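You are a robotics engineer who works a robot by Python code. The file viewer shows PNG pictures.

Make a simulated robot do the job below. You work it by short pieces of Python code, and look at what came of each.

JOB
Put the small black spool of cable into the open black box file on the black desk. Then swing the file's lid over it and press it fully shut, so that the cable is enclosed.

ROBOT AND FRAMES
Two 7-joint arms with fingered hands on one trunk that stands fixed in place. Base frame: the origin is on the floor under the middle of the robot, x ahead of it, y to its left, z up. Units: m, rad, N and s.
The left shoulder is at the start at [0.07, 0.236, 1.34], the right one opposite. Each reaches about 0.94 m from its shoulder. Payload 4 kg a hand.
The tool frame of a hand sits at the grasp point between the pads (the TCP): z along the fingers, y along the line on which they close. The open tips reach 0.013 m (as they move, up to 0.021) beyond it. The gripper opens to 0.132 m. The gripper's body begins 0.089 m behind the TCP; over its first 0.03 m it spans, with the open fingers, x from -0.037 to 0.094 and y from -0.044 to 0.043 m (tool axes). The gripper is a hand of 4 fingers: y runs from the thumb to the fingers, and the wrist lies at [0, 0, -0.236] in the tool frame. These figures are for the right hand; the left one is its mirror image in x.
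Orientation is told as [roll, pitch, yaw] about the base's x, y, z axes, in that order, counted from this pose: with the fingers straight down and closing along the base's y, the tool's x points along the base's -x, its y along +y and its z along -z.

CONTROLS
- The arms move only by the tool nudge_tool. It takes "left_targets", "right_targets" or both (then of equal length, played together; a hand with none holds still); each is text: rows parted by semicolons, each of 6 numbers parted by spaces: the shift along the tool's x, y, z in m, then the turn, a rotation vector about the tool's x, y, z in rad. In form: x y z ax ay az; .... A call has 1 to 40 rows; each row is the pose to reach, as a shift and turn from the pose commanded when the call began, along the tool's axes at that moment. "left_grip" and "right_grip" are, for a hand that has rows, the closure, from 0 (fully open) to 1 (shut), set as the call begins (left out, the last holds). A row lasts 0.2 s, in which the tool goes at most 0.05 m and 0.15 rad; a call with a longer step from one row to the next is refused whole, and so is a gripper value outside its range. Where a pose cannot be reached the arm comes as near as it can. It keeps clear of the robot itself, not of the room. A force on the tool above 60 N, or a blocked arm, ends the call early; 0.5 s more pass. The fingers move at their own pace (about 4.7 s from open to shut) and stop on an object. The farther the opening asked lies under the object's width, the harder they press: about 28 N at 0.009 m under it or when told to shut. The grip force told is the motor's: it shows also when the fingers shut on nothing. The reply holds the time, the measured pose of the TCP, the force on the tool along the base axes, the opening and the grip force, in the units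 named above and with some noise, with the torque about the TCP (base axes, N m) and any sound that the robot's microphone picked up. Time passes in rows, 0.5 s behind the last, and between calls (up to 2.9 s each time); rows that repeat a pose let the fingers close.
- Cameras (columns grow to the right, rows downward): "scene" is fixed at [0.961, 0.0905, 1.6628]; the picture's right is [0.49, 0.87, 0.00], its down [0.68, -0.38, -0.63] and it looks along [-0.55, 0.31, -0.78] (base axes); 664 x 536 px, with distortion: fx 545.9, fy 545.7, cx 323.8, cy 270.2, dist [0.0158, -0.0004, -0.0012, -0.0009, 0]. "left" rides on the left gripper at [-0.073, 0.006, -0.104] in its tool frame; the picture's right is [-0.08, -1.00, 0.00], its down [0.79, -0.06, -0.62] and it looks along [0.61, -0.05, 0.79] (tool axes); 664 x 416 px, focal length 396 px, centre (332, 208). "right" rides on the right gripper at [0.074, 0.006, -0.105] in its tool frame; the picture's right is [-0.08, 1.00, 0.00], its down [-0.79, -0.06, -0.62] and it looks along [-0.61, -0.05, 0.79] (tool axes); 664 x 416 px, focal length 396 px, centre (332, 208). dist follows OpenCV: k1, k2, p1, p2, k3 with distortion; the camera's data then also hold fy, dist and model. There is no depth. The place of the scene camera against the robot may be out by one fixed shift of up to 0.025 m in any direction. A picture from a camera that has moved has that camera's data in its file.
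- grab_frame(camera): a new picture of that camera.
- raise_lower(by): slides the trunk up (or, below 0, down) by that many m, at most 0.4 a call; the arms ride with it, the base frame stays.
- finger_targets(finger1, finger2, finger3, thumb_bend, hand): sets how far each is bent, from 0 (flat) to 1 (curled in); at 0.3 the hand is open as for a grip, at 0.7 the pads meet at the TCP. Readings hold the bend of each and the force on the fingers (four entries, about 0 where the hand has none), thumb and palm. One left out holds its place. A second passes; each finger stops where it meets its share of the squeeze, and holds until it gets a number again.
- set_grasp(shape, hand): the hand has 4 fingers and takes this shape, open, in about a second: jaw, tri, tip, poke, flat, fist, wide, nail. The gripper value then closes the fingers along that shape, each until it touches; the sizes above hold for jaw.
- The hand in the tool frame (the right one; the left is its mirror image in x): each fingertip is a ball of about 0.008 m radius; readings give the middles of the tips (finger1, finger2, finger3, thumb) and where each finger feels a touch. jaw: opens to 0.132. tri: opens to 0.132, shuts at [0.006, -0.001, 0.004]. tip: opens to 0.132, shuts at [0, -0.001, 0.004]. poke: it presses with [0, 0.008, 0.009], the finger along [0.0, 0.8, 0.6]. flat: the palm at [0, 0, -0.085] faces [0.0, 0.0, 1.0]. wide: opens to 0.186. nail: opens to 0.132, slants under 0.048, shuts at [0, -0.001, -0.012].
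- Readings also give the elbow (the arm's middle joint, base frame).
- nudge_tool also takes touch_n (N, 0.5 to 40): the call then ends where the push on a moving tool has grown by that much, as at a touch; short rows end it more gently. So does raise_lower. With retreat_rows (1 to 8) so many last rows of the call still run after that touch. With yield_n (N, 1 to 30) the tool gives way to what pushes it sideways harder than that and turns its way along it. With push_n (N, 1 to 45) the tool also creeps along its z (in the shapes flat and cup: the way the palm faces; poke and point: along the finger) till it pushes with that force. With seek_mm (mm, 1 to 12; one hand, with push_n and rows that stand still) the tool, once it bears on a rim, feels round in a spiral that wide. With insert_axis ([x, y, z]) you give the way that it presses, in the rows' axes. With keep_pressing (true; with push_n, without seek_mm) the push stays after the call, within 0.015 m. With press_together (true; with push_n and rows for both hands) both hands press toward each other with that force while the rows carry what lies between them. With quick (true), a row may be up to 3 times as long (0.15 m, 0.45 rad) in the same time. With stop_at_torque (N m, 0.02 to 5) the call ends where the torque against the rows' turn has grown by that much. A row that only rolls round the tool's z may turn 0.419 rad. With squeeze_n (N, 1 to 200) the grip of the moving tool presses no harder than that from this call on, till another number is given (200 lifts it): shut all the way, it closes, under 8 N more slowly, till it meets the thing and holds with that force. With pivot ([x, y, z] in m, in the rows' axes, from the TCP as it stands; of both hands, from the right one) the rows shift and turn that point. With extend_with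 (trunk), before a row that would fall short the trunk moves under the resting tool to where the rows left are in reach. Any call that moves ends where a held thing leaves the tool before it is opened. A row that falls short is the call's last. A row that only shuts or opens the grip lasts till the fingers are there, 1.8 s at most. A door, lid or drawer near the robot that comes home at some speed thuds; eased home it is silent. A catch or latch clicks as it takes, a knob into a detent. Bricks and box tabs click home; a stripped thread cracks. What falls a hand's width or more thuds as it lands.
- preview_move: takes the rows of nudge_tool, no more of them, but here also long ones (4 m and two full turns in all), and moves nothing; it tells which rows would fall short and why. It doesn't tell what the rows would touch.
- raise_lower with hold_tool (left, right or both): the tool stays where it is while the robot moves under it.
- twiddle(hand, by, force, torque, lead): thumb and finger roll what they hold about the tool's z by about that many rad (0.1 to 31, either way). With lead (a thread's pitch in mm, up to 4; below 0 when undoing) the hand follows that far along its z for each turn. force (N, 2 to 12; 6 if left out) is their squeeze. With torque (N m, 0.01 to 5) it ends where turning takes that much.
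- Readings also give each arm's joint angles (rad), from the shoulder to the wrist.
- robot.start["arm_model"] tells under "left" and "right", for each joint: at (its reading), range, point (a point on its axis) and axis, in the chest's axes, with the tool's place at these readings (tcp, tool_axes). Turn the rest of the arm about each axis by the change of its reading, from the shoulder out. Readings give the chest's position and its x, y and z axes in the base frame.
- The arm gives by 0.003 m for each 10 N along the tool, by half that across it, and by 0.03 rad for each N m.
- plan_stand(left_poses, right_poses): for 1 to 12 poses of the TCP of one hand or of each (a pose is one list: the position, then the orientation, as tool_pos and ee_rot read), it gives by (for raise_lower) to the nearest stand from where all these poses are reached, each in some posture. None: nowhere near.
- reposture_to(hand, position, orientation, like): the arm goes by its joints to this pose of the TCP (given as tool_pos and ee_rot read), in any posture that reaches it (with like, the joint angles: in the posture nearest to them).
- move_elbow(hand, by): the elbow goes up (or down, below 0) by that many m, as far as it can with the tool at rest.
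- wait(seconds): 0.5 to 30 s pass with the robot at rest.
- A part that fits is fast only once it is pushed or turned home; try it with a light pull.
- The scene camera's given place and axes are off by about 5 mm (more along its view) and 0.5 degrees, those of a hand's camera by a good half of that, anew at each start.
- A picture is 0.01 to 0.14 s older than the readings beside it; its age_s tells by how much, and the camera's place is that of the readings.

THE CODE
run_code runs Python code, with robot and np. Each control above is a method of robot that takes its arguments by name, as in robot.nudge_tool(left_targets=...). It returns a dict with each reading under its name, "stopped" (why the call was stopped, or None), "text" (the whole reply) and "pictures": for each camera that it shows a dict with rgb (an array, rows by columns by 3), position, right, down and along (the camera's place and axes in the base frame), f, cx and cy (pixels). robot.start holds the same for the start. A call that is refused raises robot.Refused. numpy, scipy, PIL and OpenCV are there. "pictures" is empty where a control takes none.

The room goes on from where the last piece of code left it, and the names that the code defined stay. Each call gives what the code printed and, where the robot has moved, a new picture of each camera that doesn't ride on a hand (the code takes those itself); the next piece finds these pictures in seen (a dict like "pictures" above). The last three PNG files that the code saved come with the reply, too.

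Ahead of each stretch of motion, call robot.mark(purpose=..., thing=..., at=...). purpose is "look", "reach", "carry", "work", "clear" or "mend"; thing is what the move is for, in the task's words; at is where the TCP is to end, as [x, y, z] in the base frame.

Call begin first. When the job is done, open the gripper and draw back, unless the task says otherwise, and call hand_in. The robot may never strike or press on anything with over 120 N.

Request:
begin()

```text
The code runs in /workdir/runs/start0.
time: 0.0
left_tool_pos: [0.2899, 0.3919, 1.2388]
left_ee_rot: [-0.001, 0.003, 0.0]
left_force: [-0.2, -0.1, -0.7]
left_torque: [0.01, -0.01, 0.01]
left_grip_width: 0.1319
left_grip_force: 0.1
left_shape: jaw
left_bend: [0.3, 0.3, 0.3, 0.3]
left_finger forces: [0.0, 0.0, 0.1, 0.1, 0.0, 0.0]
left_fingertips: [[-0.0224, 0.0745, 0.0045], [0.0008, 0.0731, 0.0041], [0.023, 0.0745, 0.0055], [0.0002, -0.0763, 0.0042]]
left_joint angles: [0.414, 2.238, 0.049, 2.429, -1.368, 0.775, -2.328]
left_elbow: [0.0123, 0.509, 1.5505]
right_tool_pos: [0.4801, 0.072, 1.2162]
right_ee_rot: [0.001, 0.0, 0.003]
right_force: [-0.4, 0.5, -0.2]
right_torque: [0.0, 0.03, 0.0]
right_grip_width: 0.1321
right_grip_force: 0.0
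right_shape: jaw
right_bend: [0.3, 0.3, 0.3, 0.3]
right_finger forces: [0.1, 0.0, 0.0, 0.1, 0.0, 0.1]
right_fingertips: [[0.0233, 0.0743, 0.005], [0.0, 0.0738, 0.0048], [-0.0229, 0.074, 0.0052], [-0.0004, -0.0746, 0.0043]]
right_joint angles: [2.155, -0.017, -1.735, 1.47, -1.461, 0.597, 1.471]
right_elbow: [0.3622, -0.1987, 1.529]
trunk travel left (down, up): [-0.819, 0.121]
chest position: [0.0024, 0.0018, 1.3397]
chest axes: [[1.0, 0.0004, -0.0024], [-0.0004, 1.0, -0.0018], [0.0024, 0.0018, 1.0]]
at 0 s; pictures: scene
```

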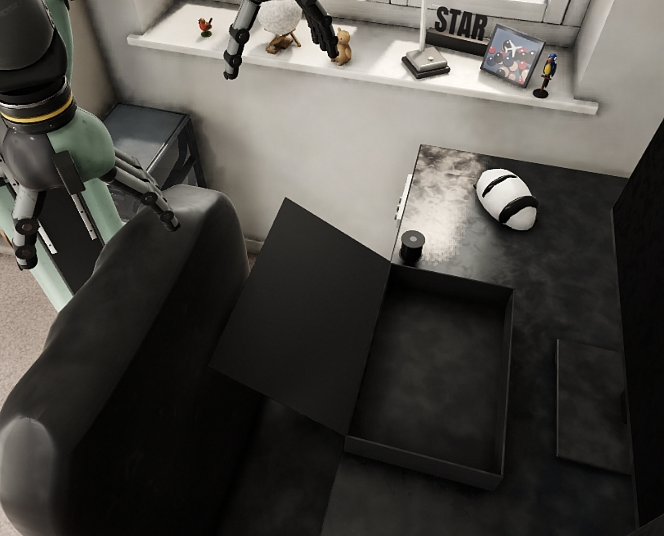

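```python
from PIL import Image
import cv2, json
print(robot.start.keys())
print(robot.start['arm_model'])
def save(p,name,scale=1,gamma=1,crop=None):
    im=p['rgb'] if isinstance(p,dict) else p
    im=np.asarray(im)
    if crop: im=im[crop[1]:crop[3],crop[0]:crop[2]]
    im=(255*(im/255.)**gamma).astype(np.uint8)
    im=cv2.resize(im,None,fx=scale,fy=scale,interpolation=cv2.INTER_CUBIC)
    Image.fromarray(im).save(name)
S0=robot.start['pictures']['scene']
print({k:v for k,v in S0.items() if k!='rgb'})
save(S0,'s.png',2,0.5)
L0=robot.grab_frame(camera='left')['pictures']['left']
R0=robot.grab_frame(camera='right')['pictures']['right']
print({k:v for k,v in L0.items() if k!='rgb'})
print({k:v for k,v in R0.items() if k!='rgb'})
save(L0,'l.png',2,0.55);save(R0,'r.png',2,0.55)
```

```text
dict_keys(['stopped', 'text', 'time', 'left_tool_pos', 'left_ee_rot', 'left_force', 'left_torque', 'left_grip_width', 'left_grip_force', 'left_shape', 'left_bend', 'left_finger forces', 'left_fingertips', 'left_joint angles', 'left_elbow', 'right_tool_pos', 'right_ee_rot', 'right_force', 'right_torque', 'right_grip_width', 'right_grip_force', 'right_shape', 'right_bend', 'right_finger forces', 'right_fingertips', 'right_joint angles', 'right_elbow', 'trunk travel left (down, up)', 'chest position', 'chest axes', 'pictures', 'arm_model'])
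{'left': {'at': [0.41347, 2.23751, 0.04922, 2.4295, -1.36816, 0.77475, -2.32792], 'range': [[-1.15192, 2.96706], [-0.40143, 2.56563], [-2.56563, 2.56563], [0.03491, 2.51327], [-1.46608, 1.46608], [-2.00713, 2.00713], [-3.00197, 3.00197]], 'point': [[0.0667, 0.1598, 0.0007], [0.0667, 0.2331, 0.0009], [0.0407, 0.3149, 0.06], [0.0081, 0.5047, 0.2116], [0.2417, 0.3479, 0.1938], [0.2818, 0.3858, 0.138], [0.2821, 0.3859, 0.083]], 'axis': [[0.0, -1.0, -0.0018], [0.9147, -0.0007, 0.4041], [0.2499, -0.7848, -0.5671], [0.3622, 0.6189, -0.6969], [-0.5165, -0.4892, -0.7028], [-0.6871, 0.7266, -0.0008], [-0.0039, -0.0026, 1.0]], 'slides': [False, False, False, False, False, False, False], 'tcp': [0.2828, 0.3864, -0.0984], 'tool_axes': [[-1.0, -0.0004, -0.0039], [-0.0005, 1.0, 0.0026], [0.0039, 0.0026, -1.0]]}, 'right': {'at': [2.15531, -0.01693, -1.73556, 1.46974, -1.46014, 0.59725, 1.47096], 'range': [[-1.15192, 2.96706], [-0.40143, 2.56563], [-2.56563, 2.56563], [0.03491, 2.51327], [-1.46608, 1.46608], [-2.00713, 2.00713], [-3.00197, 3.00197]], 'point': [[0.0668, -0.1647, 0.0001], [0.0668, -0.2379, 0.0], [0.1535, -0.2363, 0.0577], [0.3583, -0.2015, 0.1879], [0.4291, 0.0714, 0.1811], [0.4733, 0.0672, 0.1164], [0.4735, 0.0674, 0.0614]], 'axis': [[0.0, -1.0, -0.0018], [0.5538, 0.0015, -0.8326], [0.8325, 0.0159, 0.5538], [-0.5487, 0.1625, 0.8201], [0.8205, -0.0838, 0.5655], [0.099, 0.9951, 0.0037], [0.0042, 0.0033, -1.0]], 'slides': [False, False, False, False, False, False, False], 'tcp': [0.4743, 0.068, -0.1199], 'tool_axes': [[-1.0, -0.0005, -0.0042], [-0.0005, 1.0, 0.0033], [0.0042, 0.0033, -1.0]]}}
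{'position': array([0.961 , 0.0905, 1.6628]), 'right': array([0.4879, 0.8729, 0.    ]), 'down': array([ 0.6781, -0.379 , -0.6297]), 'along': array([-0.5496,  0.3072, -0.7769]), 'f': 545.9, 'cx': 323.8, 'cy': 270.2, 'fy': 545.7, 'dist': array([ 0.0158, -0.0004, -0.0012, -0.0009,  0.    ]), 'model': 'radial', 'age_s': 0.098}
{'position': array([0.3616, 0.3941, 1.3414]), 'right': array([ 7.900e-02, -9.968e-01,  3.000e-04]), 'down': array([-0.7841, -0.062 ,  0.6176]), 'along': array([-0.6156, -0.049 , -0.7865]), 'f': 396.0, 'cx': 332.0, 'cy': 208.0, 'age_s': 0.109}
{'position': array([0.4066, 0.0785, 1.323 ]), 'right': array([7.75e-02, 9.97e-01, 7.00e-04]), 'down': array([ 0.7852, -0.0615,  0.6162]), 'along': array([ 0.6143, -0.0471, -0.7876]), 'f': 396.0, 'cx': 332.0, 'cy': 208.0, 'age_s': 0.124}
at 0 s; pictures: s.png, l.png, r.png
```

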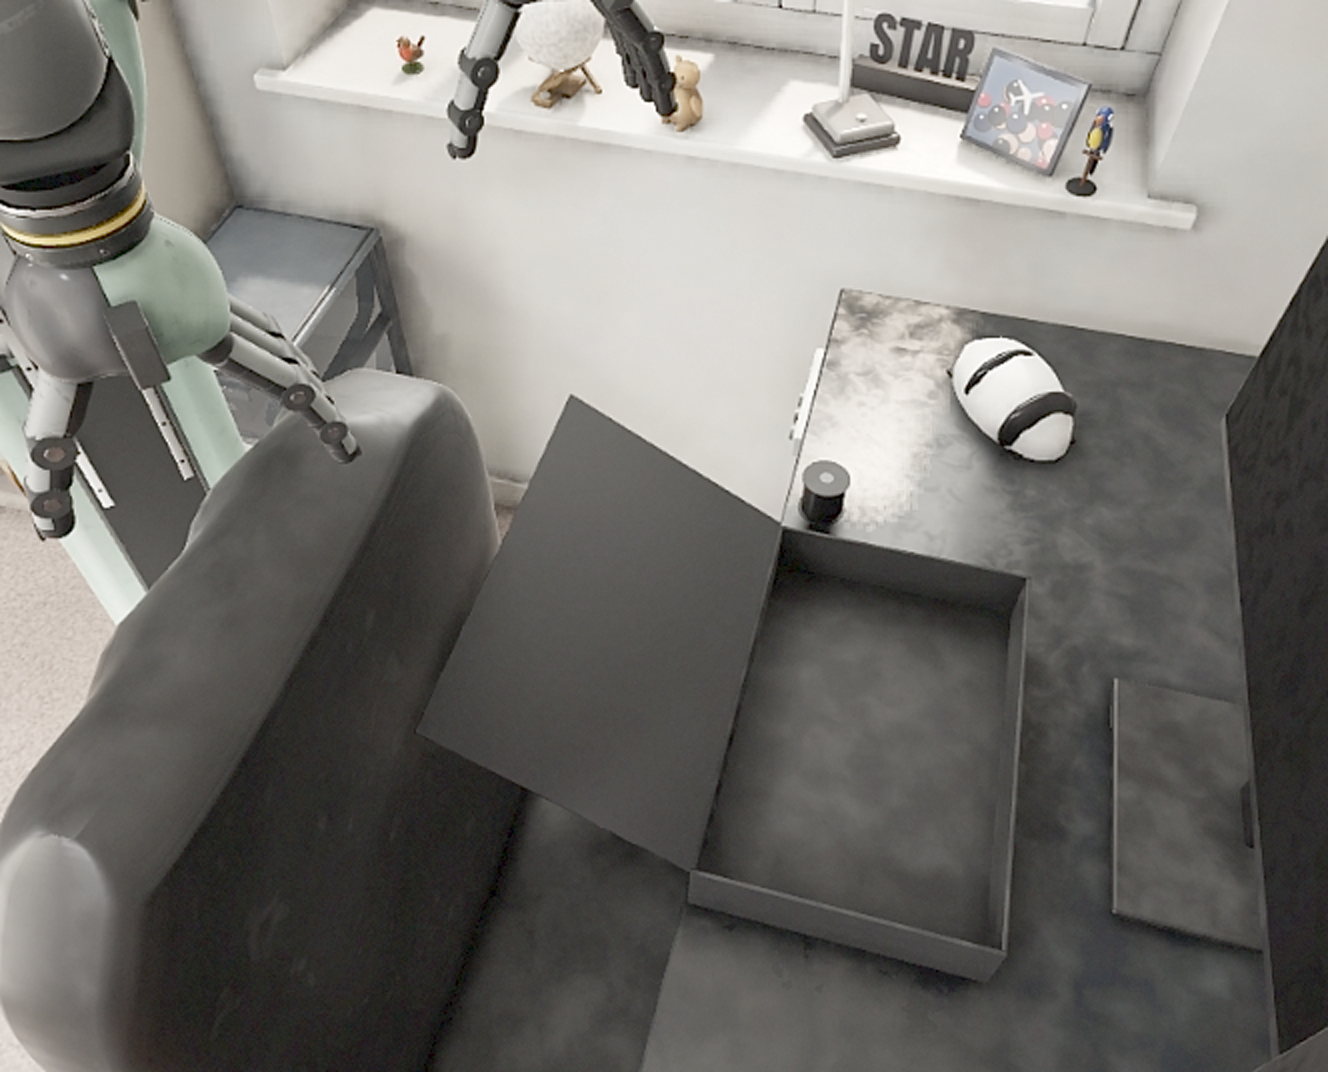

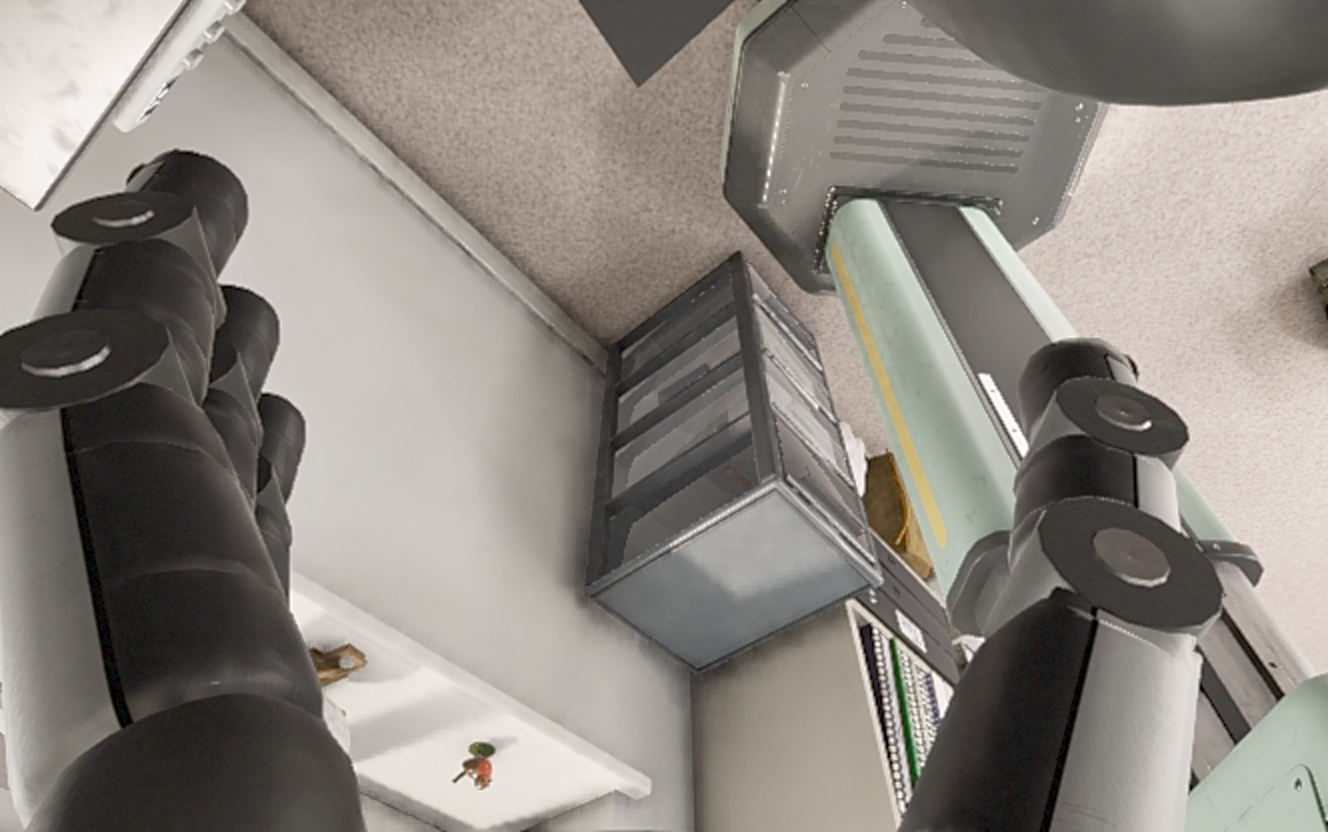

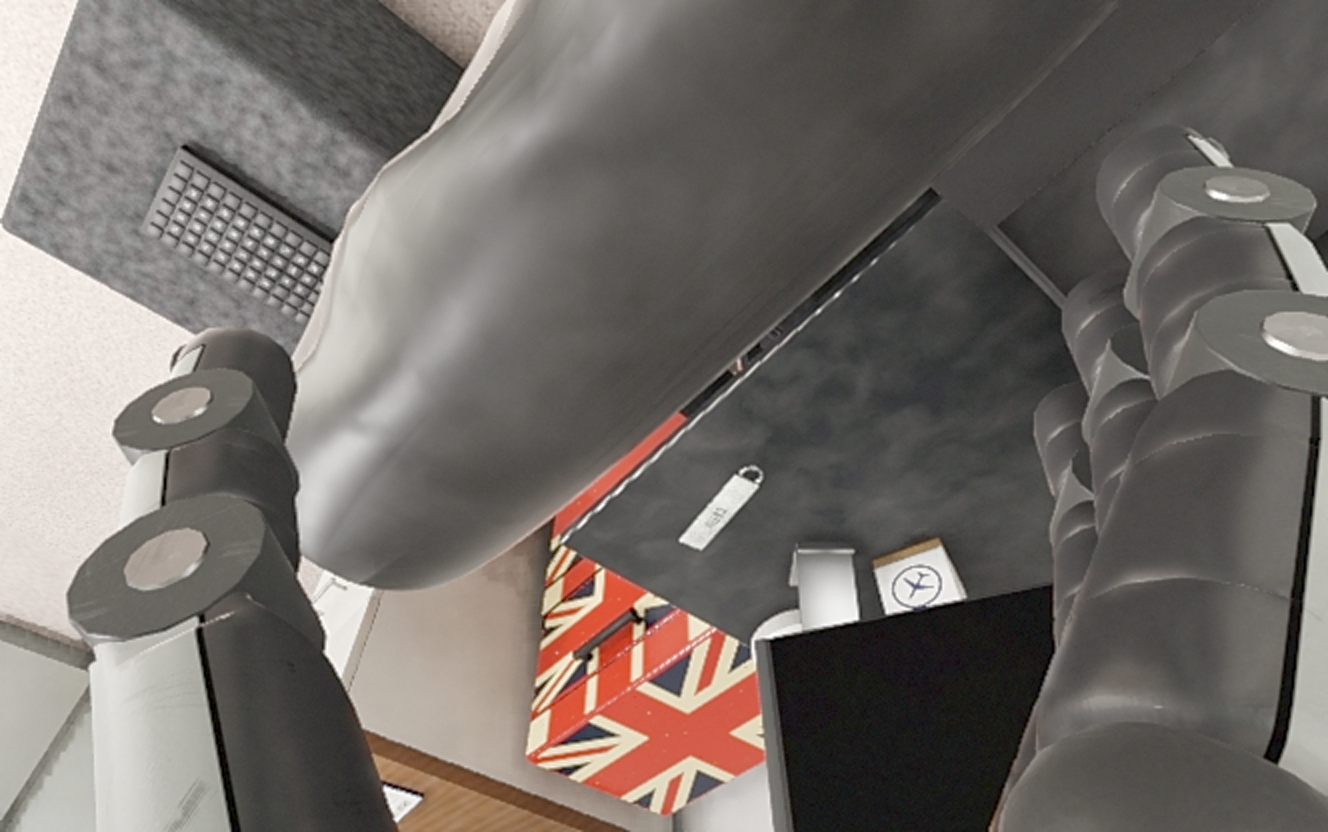

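```python
def ray(p,u,v):
    if 'dist' in p:
        K=np.array([[p['f'],0,p['cx']],[0,p['fy'],p['cy']],[0,0,1]])
        x,y=cv2.undistortPoints(np.array([[[u,v]]],float),K,np.array(p['dist']))[0,0]
    else:
        x=(u-p['cx'])/p['f'];y=(v-p['cy'])/p['f']
    d=x*np.array(p['right'])+y*np.array(p['down'])+np.array(p['along'])
    return np.array(p['position']),d/np.linalg.norm(d)
def proj(p,X):
    X=np.atleast_2d(X)-np.array(p['position'])
    c=np.stack([X@p['right'],X@p['down'],X@p['along']],1)
    K=np.array([[p['f'],0,p['cx']],[0,p.get('fy',p['f']),p['cy']],[0,0,1]])
    return cv2.projectPoints(c,np.zeros(3),np.zeros(3),K,np.array(p.get('dist',np.zeros(5)),float))[0][:,0]
def tri(*rs):
    A=np.zeros((3,3));b=np.zeros(3)
    for o,d in rs:
        M=np.eye(3)-np.outer(d,d);A+=M;b+=M@o
    X=np.linalg.solve(A,b)
    return X,[np.linalg.norm(np.cross(X-o,d)) for o,d in rs]
def onz(p,u,v,z):
    o,d=ray(p,u,v);return o+d*(z-o[2])/d[2]
np.set_printoptions(precision=4,suppress=True)
h=lambda a:(a+0.5)/2-0.5
print('lid far',tri(ray(S0,h(572),h(395)),ray(L0,h(638),h(87))))
print('desk corner',tri(ray(S0,h(842),h(289)),ray(L0,h(37),h(210))))
print('hinge near',tri(ray(S0,h(692),h(871)),ray(R0,h(997),h(224))))
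print('drawers', tri(ray(S0,h(379),h(229)),ray(L0,h(588),h(594))), tri(ray(S0,h(238),h(206)),ray(L0,h(697),h(672))))
print('bird', tri(ray(S0,h(412),h(68)),ray(L0,h(481),h(749))))
save(S0,'a.png',6,0.5,(360,200,470,310))
save(S0,'b.png',5,0.45,(320,400,530,510))
save(S0,'c.png',4,0.45,(190,180,420,450))
```

```text
lid far (array([0.2491, 0.4008, 0.9333]), [np.float64(0.00317483752970661), np.float64(0.0031748375297064872)])
desk corner (array([0.0597, 0.8836, 0.7398]), [np.float64(0.007136633702263268), np.float64(0.007136633702263147)])
hinge near (array([0.6669, 0.2977, 0.7883]), [np.float64(0.0012571315541993157), np.float64(0.0012571315541993879)])
drawers (array([-0.4834,  0.4282,  0.659 ]), [np.float64(0.0026133704317891915), np.float64(0.0026133704317891624)]) (array([-0.6849,  0.2608,  0.6343]), [np.float64(0.002643037474748196), np.float64(0.002643037474748194)])
bird (array([-0.5309,  0.5376,  0.8594]), [np.float64(0.005828765329730101), np.float64(0.005828765329730036)])
at 0 s; pictures: a.png, b.png, c.png
```

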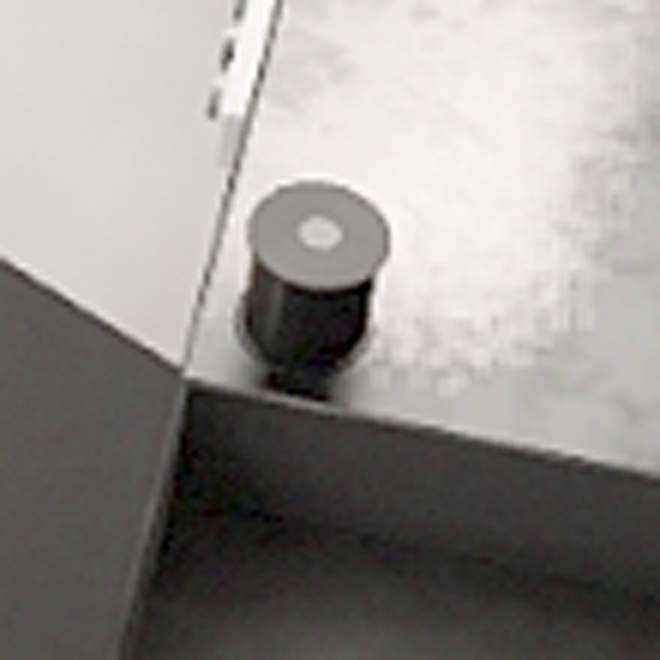

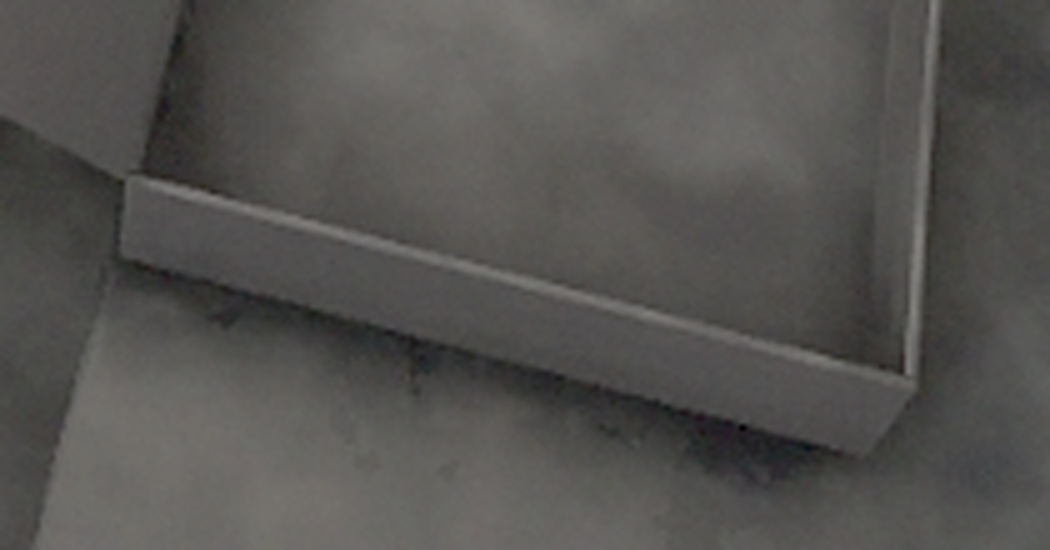

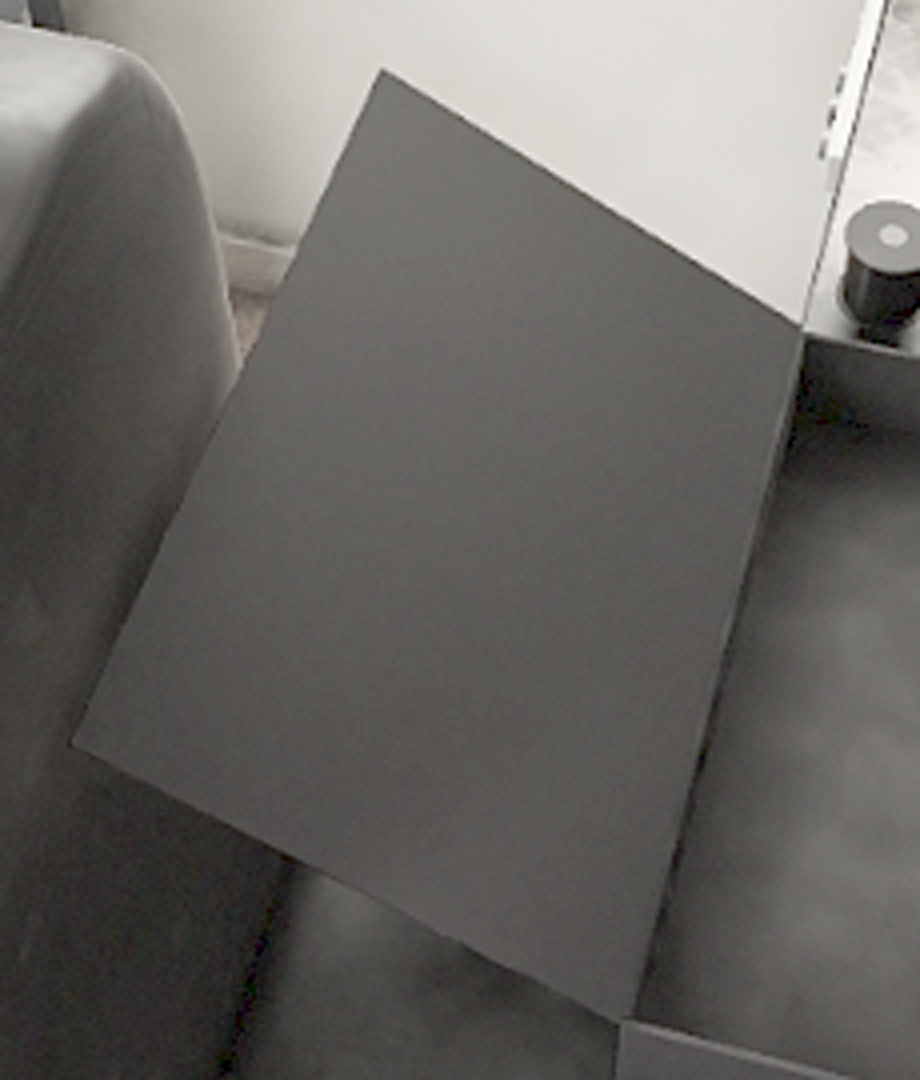

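```python
from scipy.spatial.transform import Rotation as Rot
from scipy.optimize import least_squares
R00=np.diag([-1.,1,-1])
def Rof(rpy): return Rot.from_euler('xyz',rpy).as_matrix()@R00
def rpyof(R): return Rot.from_matrix(R@R00.T).as_euler('xyz')
st=robot.start
im=cv2.resize((255*(S0['rgb']/255.)**0.5).astype(np.uint8),None,fx=4,fy=4,interpolation=cv2.INTER_CUBIC)
for hnd in ('left','right'):
    P=np.array(st[hnd+'_tool_pos'])+np.array(st[hnd+'_fingertips'])@Rof(st[hnd+'_ee_rot']).T
    uv=proj(S0,P);print(hnd,uv)
    for u,v in uv: cv2.circle(im,(int((u+.5)*4),int((v+.5)*4)),4,(255,0,0),-1)
Image.fromarray(im[0:1150,0:1500]).save('a.png')
```

```text
left [[331.6258  57.6114]
 [323.0981  50.2801]
 [316.763   44.1267]
 [230.574   77.5815]]
right [[156.2376 203.2651]
 [162.3335 215.6109]
 [169.2734 228.3904]
 [ 27.8929 264.001 ]]
at 0 s; pictures: a.png
```

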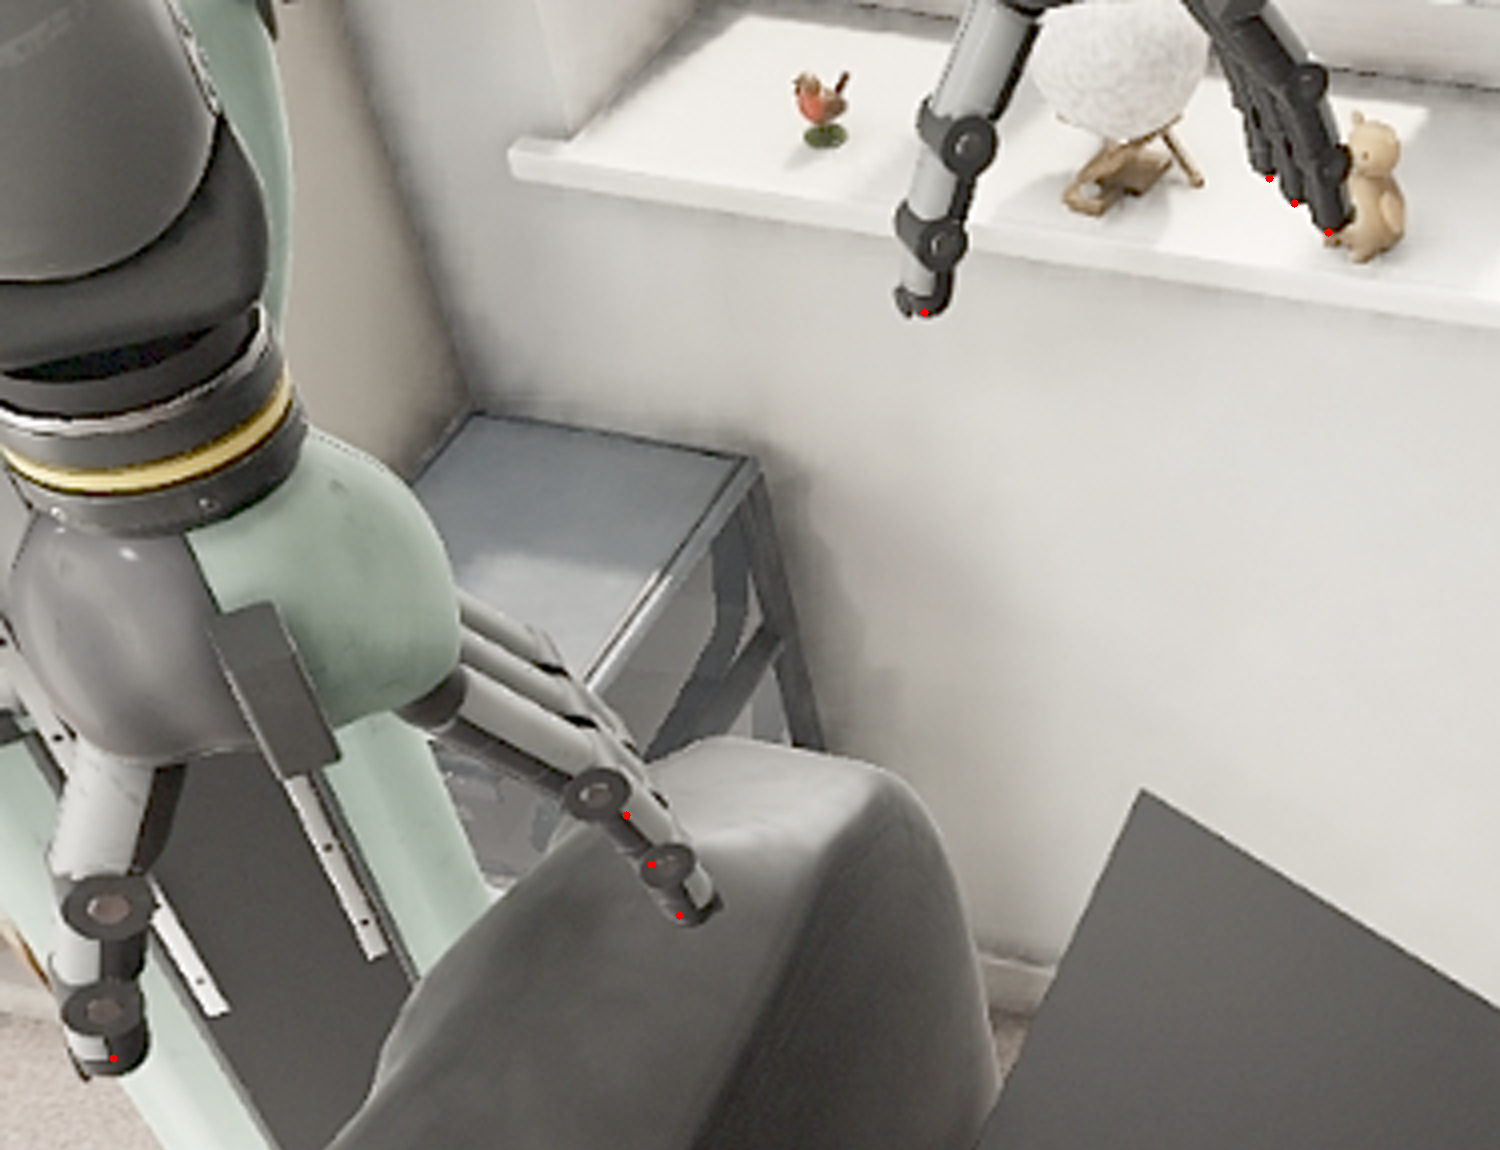

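```python
def cp(crop,s,u,v): return (crop[0]+(u+.5)/s-.5, crop[1]+(v+.5)/s-.5)
ca=(360,200);cb=(320,400);cc=(190,180)
obs={'hn':cp(cb,5,126,177),'fn':cp(cb,5,917,385),'fnb':cp(cb,5,866,456),'hnb':cp(cb,5,120,257),
 'hf':cp(ca,6,186,378),'ff':(h(1029),h(577)),'ln':cp(cc,4,72,742),'lf':cp(cc,4,383,68)}
def boxpts(q):
    x,y,z,yaw,L,W,H,a=q[:8]
    O=np.array([x,y,z]);eL=np.array([np.cos(yaw),np.sin(yaw),0]);eW=np.array([np.sin(yaw),-np.cos(yaw),0]);ez=np.array([0,0,1.])
    ld=np.cos(a)*eW+np.sin(a)*ez
    return {'hn':O,'fn':O+W*eW,'fnb':O+W*eW-H*ez,'hnb':O-H*ez,'hf':O+L*eL,'ff':O+L*eL+W*eW,'ln':O+W*ld,'lf':O+L*eL+W*ld}
def adj(p,d):
    q=dict(p);R=Rot.from_rotvec(d[3:6]).as_matrix();q['position']=p['position']+d[:3]
    for k in('right','down','along'):q[k]=R@p[k]
    return q
def res(q):
    B=boxpts(q);S=adj(S0,q[8:14]);Lc=adj(L0,q[14:20]);Rc=adj(R0,q[20:26]);r=[]
    for k,v in obs.items(): r+=list(proj(S,B[k])[0]-v)
    r+=list(proj(Lc,B['lf'])[0]-(h(638),h(87)))
    r+=list((proj(Rc,B['hn'])[0]-(h(990),h(229)))/2)
    D=np.array([q[26],q[27],q[2]-q[6]])
    r+=list(proj(S,D)[0]-(h(842),h(289)));r+=list(proj(Lc,D)[0]-(h(37),h(210)))
    for hnd,i,uv in(('left',3,(230.3,74.5)),('right',3,(27.5,262)),('right',2,(171.5,226.5)),('left',0,(331.5,54))):
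        P=np.array(st[hnd+'_tool_pos'])+Rof(st[hnd+'_ee_rot'])@np.array(st[hnd+'_fingertips'][i])
        r+=list((proj(S,P)[0]-uv)/2.5)
    r+=list(q[8:11]/0.012)+list(q[11:14]/0.008)+list(q[14:17]/.003)+list(q[17:20]/.006)+list(q[20:23]/.003)+list(q[23:26]/.006)
    return r
q0=np.r_[0.667,0.298,0.79,2.4,0.36,0.25,0.07,2.4,np.zeros(18),0.06,0.88]
sol=least_squares(res,q0);q=sol.x;print(q,sol.cost);print(np.array(res(q)))
print(np.sqrt(np.diag(np.linalg.inv(sol.jac.T@sol.jac))))
B=boxpts(q);print(B)
SA=adj(S0,q[8:14]);zd=q[2]-q[6]
print('desk z',zd)
b=onz(SA,*cp(ca,6,305,320),zd+0.002);print('spool base',b)
for hh in(0.04,0.05,0.06):print(hh,onz(SA,*cp(ca,6,319,234),zd+hh), np.linalg.norm(onz(SA,*cp(ca,6,248,234),zd+hh)-onz(SA,*cp(ca,6,391,234),zd+hh)))
```

```text
[ 0.6684  0.2896  0.7936  2.3634  0.3811  0.2532  0.0684  2.6032 -0.0027
 -0.0003 -0.0042 -0.0035 -0.0011 -0.0012  0.0004  0.0017  0.0007  0.0055
  0.0011  0.0002  0.0003 -0.0008 -0.0002 -0.0017 -0.0004 -0.001   0.0508
  0.8948] 3.383001688335334
[-0.0018  0.1674 -0.1138  0.2337 -0.3615 -0.1504  0.1075 -0.3157 -1.1781
 -0.317   1.2134 -0.2572  0.3277  0.0317 -0.249   0.2394 -0.1001 -0.1312
 -0.2341  0.054  -0.079   0.5134 -0.1509  0.2203  0.3799 -0.0678  0.1483
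  0.1274 -0.5587 -0.1412  0.5584 -0.008  -0.2234 -0.0285 -0.3492 -0.4365
 -0.1419 -0.1479  0.1213  0.5806  0.2341  0.9216  0.1894  0.0257  0.0952
 -0.2536 -0.0545 -0.2915 -0.0722 -0.173 ]
[0.0032 0.003  0.0059 0.006  0.0033 0.0026 0.0041 0.014  0.0049 0.004
 0.0051 0.0047 0.0055 0.0051 0.0026 0.0025 0.0028 0.0048 0.0052 0.0051
 0.0028 0.0027 0.0029 0.0051 0.0052 0.0057 0.0071 0.0086]
{'hn': array([0.6684, 0.2896, 0.7936]), 'fn': array([0.8461, 0.47  , 0.7936]), 'fnb': array([0.8461, 0.47  , 0.7252]), 'hnb': array([0.6684, 0.2896, 0.7252]), 'hf': array([0.397 , 0.5571, 0.7936]), 'ff': array([0.5747, 0.7375, 0.7936]), 'ln': array([0.5158, 0.1348, 0.9235]), 'lf': array([0.2444, 0.4023, 0.9235])}
desk z 0.7251970803462228
spool base [0.3544 0.6492 0.7272]
0.04 [0.3473 0.6548 0.7652] 0.0524574449265621
0.05 [0.3541 0.6485 0.7752] 0.05187028682361778
0.06 [0.3609 0.6421 0.7852] 0.05128312872067356
at 0 s; pictures: none, as the robot has not moved
```

```python
O=B['hf'].copy();O[2]=0;yaw=q[3]
eL=np.array([np.cos(yaw),np.sin(yaw),0]);eW=np.array([np.sin(yaw),-np.cos(yaw),0]);ez=np.array([0,0,1.])
E=np.stack([eW,eL,ez],1)
toD=lambda X:(np.array(X)-O)@E
frD=lambda X:O+np.array(X)@E.T
LA=adj(L0,q[14:20]);RA=adj(R0,q[20:26])
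print('shoulders',toD([0.07,0.236,1.34]),toD([0.07,-0.236,1.34]),'R tcp',toD(st['right_tool_pos']),'L tcp',toD(st['left_tool_pos']))
X,e=tri(ray(SA,h(50),h(880)),ray(RA,h(330),h(470)));print('chair near',X,toD(X),e)
X,e=tri(ray(SA,h(400),h(375)),ray(LA,h(1160),h(104)));print('chair far',X,toD(X),e)
for z in(1.0,1.05,1.1,1.15):
    print(z,[toD(onz(SA,h(u),h(v),z))[:2] for u,v in[(440,390),(360,370),(215,490),(120,630),(300,620),(150,890)]])
    print('   L',[toD(onz(LA,h(u),h(v),z))[:2] for u,v in[(910,0),(1000,65),(1160,104),(1328,85)]])
    print('   R',[toD(onz(RA,h(u),h(v),z))[:2] for u,v in[(505,0),(380,170),(300,370),(400,590),(560,510),(930,188)]])
print('panda',[toD(onz(SA,h(u),h(v),zd+0.04)) for u,v in[(1012,398),(955,370),(1075,420),(985,340),(1050,460)]])
print('monitor base',[toD(onz(SA,h(u),h(v),zd+0.01)) for u,v in[(1115,680),(1113,912)]])
for z in(0.8,0.85,0.9):print('monitor bottom',[toD(onz(SA,h(u),h(v),z)) for u,v in[(1225,420),(1275,1050)]])
print('lamp',toD(onz(SA,h(850),h(125),0.87)),'sill',toD(onz(SA,h(1195),h(208),0.86)),toD(onz(SA,h(257),h(72),0.86)))
print(robot.preview_move(left_targets='0 0 0.1 0 0 0')['text'])
```

```text
shoulders [-0.4583  0.0075  1.34  ] [-0.7944 -0.3239  1.34  ] R tcp [-0.2872 -0.3997  1.2162] L tcp [-0.1929 -0.0397  1.2388]
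chair near [ 0.6058 -0.0747  1.0897] [-0.3034 -0.5922  1.0897] [np.float64(0.0035239287131028003), np.float64(0.003523928713102771)]
chair far [0.2971 0.2306 1.0704] [-0.3027 -0.1581  1.0704] [np.float64(0.004018833885521264), np.float64(0.004018833885521281)]
1.0 [array([-0.2998, -0.1008]), array([-0.3776, -0.0956]), array([-0.4297, -0.2568]), array([-0.4276, -0.3967]), array([-0.3062, -0.3546]), array([-0.3025, -0.5622])]
   L [array([-0.2482, -0.1178]), array([-0.293 , -0.1333]), array([-0.3509, -0.1768]), array([-0.3883, -0.2318])]
   R [array([-0.3416, -0.4264]), array([-0.3465, -0.5138]), array([-0.3288, -0.6312]), array([-0.2096, -0.7493]), array([-0.1739, -0.6275]), array([-0.1651, -0.3712])]
1.05 [array([-0.2724, -0.1483]), array([-0.3443, -0.1435]), array([-0.3924, -0.2925]), array([-0.3904, -0.4218]), array([-0.2783, -0.3829]), array([-0.2749, -0.5747])]
   L [array([-0.2323, -0.1135]), array([-0.2706, -0.1267]), array([-0.32  , -0.1639]), array([-0.3519, -0.2108])]
   R [array([-0.3405, -0.4136]), array([-0.3446, -0.4874]), array([-0.3297, -0.5866]), array([-0.229 , -0.6864]), array([-0.1987, -0.5835]), array([-0.1913, -0.3669])]
1.1 [array([-0.2449, -0.1959]), array([-0.311 , -0.1915]), array([-0.3552, -0.3282]), array([-0.3533, -0.4469]), array([-0.2504, -0.4112]), array([-0.2473, -0.5873])]
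   L [array([-0.2164, -0.1092]), array([-0.2481, -0.1201]), array([-0.2891, -0.1509]), array([-0.3155, -0.1898])]
   R [array([-0.3394, -0.4008]), array([-0.3428, -0.4611]), array([-0.3306, -0.5421]), array([-0.2483, -0.6236]), array([-0.2236, -0.5395]), array([-0.2176, -0.3627])]
1.15 [array([-0.2175, -0.2435]), array([-0.2776, -0.2395]), array([-0.3179, -0.364 ]), array([-0.3162, -0.472 ]), array([-0.2225, -0.4395]), array([-0.2196, -0.5999])]
   L [array([-0.2005, -0.1048]), array([-0.2257, -0.1136]), array([-0.2582, -0.138 ]), array([-0.2792, -0.1688])]
   R [array([-0.3383, -0.3879]), array([-0.3409, -0.4347]), array([-0.3314, -0.4975]), array([-0.2677, -0.5608]), array([-0.2485, -0.4956]), array([-0.2438, -0.3584])]
panda [array([0.2238, 0.2853, 0.7652]), array([0.155 , 0.3167, 0.7652]), array([0.2958, 0.267 , 0.7652]), array([0.1853, 0.3809, 0.7652]), array([0.2709, 0.1952, 0.7652])]
monitor base [array([ 0.3517, -0.0597,  0.7352]), array([ 0.3511, -0.2978,  0.7352])]
monitor bottom [array([0.4454, 0.2707, 0.8   ]), array([ 0.4445, -0.4015,  0.8   ])]
monitor bottom [array([0.423 , 0.2125, 0.85  ]), array([ 0.4222, -0.4205,  0.85  ])]
monitor bottom [array([0.4007, 0.1544, 0.9   ]), array([ 0.3999, -0.4395,  0.9   ])]
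lamp [-0.0365  0.6411  0.87  ] sill [0.402  0.5782 0.86  ] [-0.8744  0.5739  0.86  ]
left hand would fall short: row 1 (row 1: joint 4, 5 at its end (1 is at the shoulder); short by 0.025 m and 0.0 rad; the last pose is in reach with the trunk moved by -0.05 m; with extend_with the robot looks for a place from which the rows are in reach)
left fingertips at the last pose, as now bent (base frame): [[0.31, 0.464, 1.134], [0.287, 0.464, 1.134], [0.264, 0.464, 1.134], [0.287, 0.314, 1.135]]
at 0 s; pictures: scene
```

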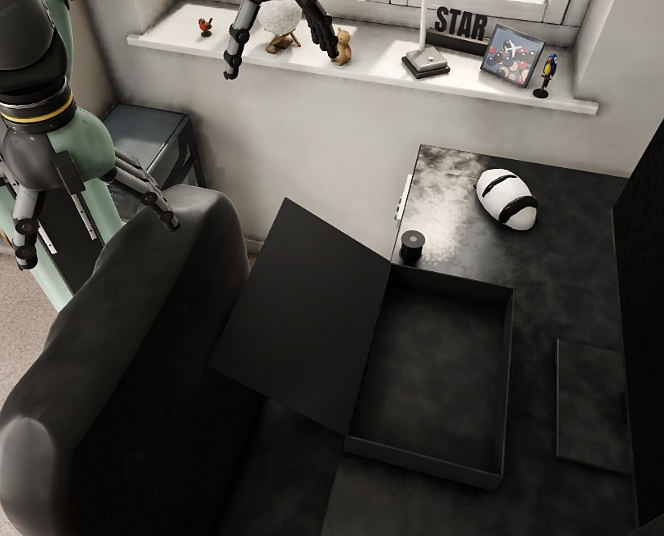

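```python
AM=robot.start['arm_model']
CA=np.array(st['chest axes']).T;CP=np.array(st['chest position'])
def rodr(a,t):
    K=np.array([[0,-a[2],a[1]],[a[2],0,-a[0]],[-a[1],a[0],0]]);return np.eye(3)+np.sin(t)*K+(1-np.cos(t))*K@K
MM={k:dict(at=np.array(m['at']),pt=np.array(m['point']),ax=np.array(m['axis'])/np.linalg.norm(m['axis'],axis=1)[:,None],tcp=np.array(m['tcp']),R=np.array(m['tool_axes']).T,rng=np.array(m['range'])) for k,m in AM.items()}
def fk(j,hand='left',dz=0):
    m=MM[hand];R=CA.copy();t=CP+np.array([0,0,dz]);P=[];A=[]
    for i in range(7):
        P.append(R@m['pt'][i]+t);A.append(R@m['ax'][i])
        Ri=rodr(m['ax'][i],j[i]-m['at'][i]);t=t+R@(m['pt'][i]-Ri@m['pt'][i]);R=R@Ri
    return R@m['tcp']+t,R@m['R'],np.array(P),np.array(A)
print(fk(st['left_joint angles'])[:3])
def ik(p,R,j0,hand='left',dz=0,it=60,center=0.0):
    m=MM[hand];j=np.array(j0,float);lo,hi=m['rng'].T;mid=(lo+hi)/2;hw=(hi-lo)/2
    for k in range(it):
        pp,RR,P,A=fk(j,hand,dz)
        e=np.r_[p-pp,0.3*Rot.from_matrix(R@RR.T).as_rotvec()]
        if np.linalg.norm(e)<2e-4 and (center==0 or k>8):break
        J=np.r_[np.cross(A,pp-P).T,0.3*A.T]
        fr=np.ones(7,bool)
        for _ in range(3):
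            Jf=J*fr
            Ji=Jf.T@np.linalg.inv(Jf@Jf.T+1e-4*np.eye(6))
            d=Ji@e
            if center and k<8:
                u=(j-mid)/hw;d+=fr*((np.eye(7)-Ji@Jf)@(-center*u**5*fr))
            bad=((j>=hi-0.02)&(d>0))|((j<=lo+0.02)&(d<0))
            if not bad.any():break
            fr&=~bad
        n=np.abs(d).max();d*=min(1,0.3/max(n,1e-9));j=np.clip(j+d,lo+0.02,hi-0.02)
    return j,np.linalg.norm(e)
def Ryz(y,z):
    z=np.array(z,float);z/=np.linalg.norm(z);y=np.array(y,float);y=y-z*(y@z);y/=np.linalg.norm(y);return np.stack([np.cross(y,z),y,z],1)
def interp(p0,R0_,p1,R1,n):
    rv=Rot.from_matrix(R1@R0_.T).as_rotvec()
    return [(p0+(p1-p0)*s,Rot.from_rotvec(rv*s).as_matrix()@R0_) for s in np.linspace(0,1,n+1)[1:]]
def track(path,j,dz=0,hand='left',center=0.1,verbose=0):
    out=[]
    for i,(p,R) in enumerate(path):
        j,e=ik(p,R,j,hand,dz,center=center);out.append((j,e))
        if verbose and (i%verbose==0 or i==len(path)-1):
            P=fk(j,hand,dz)[2];print(i,np.round(j,2),round(e,4),'tcp',np.round(toD(p),3),'elb',np.round(toD(P[3]),2),'wr',np.round(toD(P[5]),2))
    return out
jL=np.array(st['left_joint angles']);pL=np.array(st['left_tool_pos']);RL=Rof(st['left_ee_rot'])
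sp=np.array([0.354,0.649,0.755])
for dz in(0,-0.1,-0.2):
    print('dz',dz)
    Rg=Ryz(eW,-ez)
    path=interp(pL,RL,sp+0.2*ez,Rg,10)+interp(sp+.2*ez,Rg,sp,Rg,5)+interp(sp,Rg,frD([0.11,-0.11,0.755]),Rg,5)
    track(path,jL,dz,verbose=5)
    jr,e=ik(np.array(st['right_tool_pos']),Rof(st['right_ee_rot']),st['right_joint angles'],'right',dz);print('right',jr,e,fk(jr,'right',dz)[2][3])
```

```text
(array([0.2849, 0.3882, 1.2402]), array([[-1.    , -0.0014,  0.0021],
       [-0.0013,  1.    ,  0.0008],
       [-0.0021,  0.0008, -1.    ]]), array([[0.069 , 0.1616, 1.34  ],
       [0.069 , 0.2349, 1.34  ],
       [0.0431, 0.3168, 1.3991],
       [0.0106, 0.5068, 1.5505],
       [0.2444, 0.3502, 1.5325],
       [0.2844, 0.388 , 1.4766],
       [0.2846, 0.388 , 1.4216]]))
dz 0
0 [ 0.38  2.29 -0.14  2.38 -1.24  0.67 -2.49] 0.0 tcp [-0.17  -0.026  1.21 ] elb [-0.31  0.23  1.56] wr [-0.17 -0.03  1.45]
5 [-0.25  2.55 -0.67  2.09 -0.31  0.44 -2.98] 0.0078 tcp [-0.056  0.041  1.069] elb [-0.24  0.09  1.6 ] wr [-0.06  0.04  1.3 ]
10 [-1.13  2.55 -0.8   1.56  0.55  0.37 -2.98] 0.0023 tcp [0.035 0.095 0.915] elb [-0.13 -0.03  1.44] wr [0.04 0.1  1.15]
15 [-1.13  2.41 -0.5   1.65  0.24  0.17 -2.98] 0.1186 tcp [0.05  0.054 0.755] elb [-0.12  0.01  1.42] wr [-0.    0.06  1.09]
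19 [-1.13  2.5  -0.25  1.55  0.06  0.26 -2.98] 0.1409 tcp [ 0.11  -0.11   0.755] elb [-0.12 -0.03  1.43] wr [ 0.03 -0.06  1.11]
right [ 2.159  -0.0289 -1.7552  1.4516 -1.4461  0.6076  1.4611] 3.4976990011604175e-05 [ 0.3605 -0.1952  1.5274]
dz -0.1
0 [ 0.39  2.49 -0.02  2.21 -1.33  0.95 -2.66] 0.0 tcp [-0.17  -0.026  1.21 ] elb [-0.36  0.21  1.51] wr [-0.17 -0.03  1.45]
5 [ 0.04  2.55 -0.52  2.11 -0.68  0.59 -2.98] 0.0347 tcp [-0.056  0.041  1.069] elb [-0.3   0.14  1.52] wr [-0.07  0.02  1.3 ]
10 [-0.89  2.55 -0.94  1.55  0.59  0.61 -2.98] 0.03 tcp [0.035 0.095 0.915] elb [-0.15 -0.    1.4 ] wr [0.06 0.11 1.14]
15 [-1.13  2.49 -0.56  1.55  0.28  0.35 -2.98] 0.0328 tcp [0.05  0.054 0.755] elb [-0.12 -0.01  1.33] wr [0.04 0.05 1.02]
19 [-1.13  2.53 -0.18  1.43 -0.06  0.43 -2.98] 0.0562 tcp [ 0.11  -0.11   0.755] elb [-0.13 -0.04  1.33] wr [ 0.07 -0.09  1.03]
right [ 2.4356 -0.1167 -1.9165  1.2776 -1.4461  0.9465  1.2947] 1.753798365717919e-05 [ 0.2988 -0.1663  1.493 ]
dz -0.2
0 [ 0.4   2.55  0.07  2.05 -1.45  1.06 -2.8 ] 0.0427 tcp [-0.17  -0.026  1.21 ] elb [-0.38  0.2   1.42] wr [-0.18 -0.02  1.42]
5 [ 0.23  2.55 -0.35  2.1  -0.98  0.72 -2.98] 0.0654 tcp [-0.056  0.041  1.069] elb [-0.34  0.18  1.42] wr [-0.09  0.01  1.28]
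10 [-0.66  2.55 -1.02  1.47  0.59  0.89 -2.98] 0.0526 tcp [0.035 0.095 0.915] elb [-0.18  0.03  1.35] wr [0.08 0.13 1.14]
15 [-0.99  2.55 -0.73  1.55  0.41  0.51 -2.98] 0.0139 tcp [0.05  0.054 0.755] elb [-0.14 -0.02  1.27] wr [0.06 0.06 0.99]
19 [-1.08  2.55 -0.2   1.28 -0.06  0.69 -2.98] 0.0136 tcp [ 0.11  -0.11   0.755] elb [-0.13 -0.04  1.25] wr [ 0.11 -0.1   0.99]
right [ 2.7377 -0.3814 -2.4335  1.0205 -1.3132  1.5762  1.0432] 4.1732469450620494e-05 [ 0.2147 -0.0878  1.4201]
at 0 s; pictures: none, as the robot has not moved
```

```python
zr=q[2];W=q[5];Lb=q[4]
def ld(a):return np.cos(a)*eW+np.sin(a)*ez
def nin(a):return np.sin(a)*eW-np.cos(a)*ez
rad=np.radians
def lidpose(a,r,l,phi,tau,sg):
    a=rad(a);phi=rad(phi);tau=rad(tau)
    p=frD([0,l,zr])+r*ld(a)
    z=np.cos(tau)*(np.cos(phi)*-eL+np.sin(phi)*ld(a))+np.sin(tau)*nin(a)
    return p,Ryz(sg*nin(a),z)
def margin(j,hand='left'):
    lo,hi=MM[hand]['rng'].T;return np.minimum(j-lo,hi-j)
rng=np.random.default_rng(0)
def allik(p,R,dz,n=14):
    lo,hi=MM['left']['rng'].T;S=[]
    for k in range(n):
        j,e=ik(p,R,rng.uniform(lo,hi),dz=dz,it=40,center=0.2)
        if e<1e-3:S.append(j)
    S.sort(key=lambda j:-margin(j).min());return S
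for dz in(-0.1,-0.2):
  for yw in(45,90,135):
    print('dz',dz,'yaw',yw)
    Rg=Rof([0,0,rad(yw)])
    path=interp(pL+dz*ez,RL,sp+0.2*ez,Rg,10)+interp(sp+.2*ez,Rg,sp,Rg,5)+interp(sp,Rg,frD([0.11,-0.11,0.755]),Rg,5)
    track(path,jL,dz,verbose=7)
```

```text
dz -0.1 yaw 45
0 [ 0.39  2.31 -0.12  2.37 -1.25  0.7  -2.34] 0.0 tcp [-0.17  -0.026  1.12 ] elb [-0.32  0.23  1.47] wr [-0.17 -0.03  1.36]
7 [ 0.06  2.18 -0.53  1.87 -0.96  0.46 -2.25] 0.0 tcp [-0.01   0.068  0.992] elb [-0.24  0.2   1.43] wr [-0.01  0.07  1.23]
14 [-0.94  1.91 -0.04  1.46 -0.58  0.29 -2.15] 0.0 tcp [0.035 0.095 0.755] elb [-0.15  0.16  1.28] wr [0.04 0.1  0.99]
19 [-1.13  2.39  0.05  1.32 -0.42  0.59 -1.69] 0.07 tcp [ 0.11  -0.11   0.755] elb [-0.12 -0.    1.32] wr [ 0.09 -0.09  1.05]
dz -0.1 yaw 90
0 [ 0.39  2.31 -0.12  2.37 -1.25  0.7  -2.26] 0.0 tcp [-0.17  -0.026  1.12 ] elb [-0.32  0.23  1.46] wr [-0.17 -0.03  1.36]
7 [ 0.09  2.15 -0.51  1.87 -1.02  0.44 -1.64] 0.0 tcp [-0.01   0.068  0.992] elb [-0.24  0.21  1.42] wr [-0.01  0.07  1.23]
14 [-0.95  1.85  0.05  1.44 -0.67  0.26 -1.42] 0.0 tcp [0.035 0.095 0.755] elb [-0.15  0.17  1.27] wr [0.04 0.1  0.99]
19 [-1.13  2.39  0.05  1.32 -0.42  0.59 -0.9 ] 0.07 tcp [ 0.11  -0.11   0.755] elb [-0.12 -0.    1.32] wr [ 0.09 -0.09  1.05]
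dz -0.1 yaw 135
0 [ 0.39  2.3  -0.12  2.37 -1.25  0.7  -2.18] 0.0 tcp [-0.17  -0.026  1.12 ] elb [-0.32  0.23  1.46] wr [-0.17 -0.03  1.36]
7 [ 0.11  2.13 -0.51  1.86 -1.05  0.43 -1.03] 0.0 tcp [-0.01   0.068  0.992] elb [-0.24  0.21  1.41] wr [-0.01  0.07  1.23]
14 [-0.95  1.84  0.06  1.44 -0.68  0.26 -0.65] 0.0 tcp [0.035 0.095 0.755] elb [-0.15  0.17  1.27] wr [0.04 0.1  0.99]
19 [-1.13  2.39  0.05  1.32 -0.42  0.59 -0.12] 0.07 tcp [ 0.11  -0.11   0.755] elb [-0.12 -0.    1.32] wr [ 0.09 -0.09  1.05]
dz -0.2 yaw 45
0 [ 0.39  2.33 -0.11  2.36 -1.26  0.73 -2.35] 0.0 tcp [-0.17  -0.026  1.03 ] elb [-0.32  0.23  1.37] wr [-0.17 -0.03  1.27]
7 [ 0.12  2.31 -0.47  1.84 -1.05  0.63 -2.3 ] 0.0 tcp [-0.01   0.068  0.972] elb [-0.27  0.19  1.37] wr [-0.01  0.07  1.21]
14 [-0.39  1.99 -0.4   1.61 -0.73  0.36 -2.16] 0.0 tcp [0.035 0.095 0.755] elb [-0.18  0.18  1.25] wr [0.04 0.1  0.99]
19 [-1.11  2.37  0.2   1.24 -0.62  0.6  -1.81] 0.0 tcp [ 0.11  -0.11   0.755] elb [-0.12  0.    1.23] wr [ 0.11 -0.11  0.99]
dz -0.2 yaw 90
0 [ 0.39  2.32 -0.11  2.36 -1.26  0.73 -2.28] 0.0 tcp [-0.17  -0.026  1.03 ] elb [-0.32  0.23  1.37] wr [-0.17 -0.03  1.27]
7 [ 0.13  2.28 -0.45  1.84 -1.1   0.61 -1.69] 0.0 tcp [-0.01   0.068  0.972] elb [-0.27  0.2   1.36] wr [-0.01  0.07  1.21]
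14 [-0.33  1.92 -0.37  1.59 -0.85  0.31 -1.44] 0.0 tcp [0.035 0.095 0.755] elb [-0.18  0.2   1.23] wr [0.04 0.1  0.99]
19 [-1.12  2.35  0.25  1.23 -0.68  0.59 -1.07] 0.0 tcp [ 0.11  -0.11   0.755] elb [-0.12  0.01  1.22] wr [ 0.11 -0.11  0.99]
dz -0.2 yaw 135
0 [ 0.39  2.32 -0.11  2.36 -1.26  0.73 -2.2 ] 0.0 tcp [-0.17  -0.026  1.03 ] elb [-0.32  0.23  1.37] wr [-0.17 -0.03  1.27]
7 [ 0.14  2.27 -0.44  1.83 -1.13  0.6  -1.07] 0.0 tcp [-0.01   0.068  0.972] elb [-0.27  0.2   1.35] wr [-0.01  0.07  1.21]
14 [-0.31  1.9  -0.37  1.59 -0.87  0.31 -0.67] 0.0 tcp [0.035 0.095 0.755] elb [-0.18  0.2   1.23] wr [0.04 0.1  0.99]
19 [-1.12  2.35  0.26  1.23 -0.69  0.58 -0.29] 0.0 tcp [ 0.11  -0.11   0.755] elb [-0.12  0.01  1.22] wr [ 0.11 -0.11  0.99]
at 0 s; pictures: none, as the robot has not moved
```

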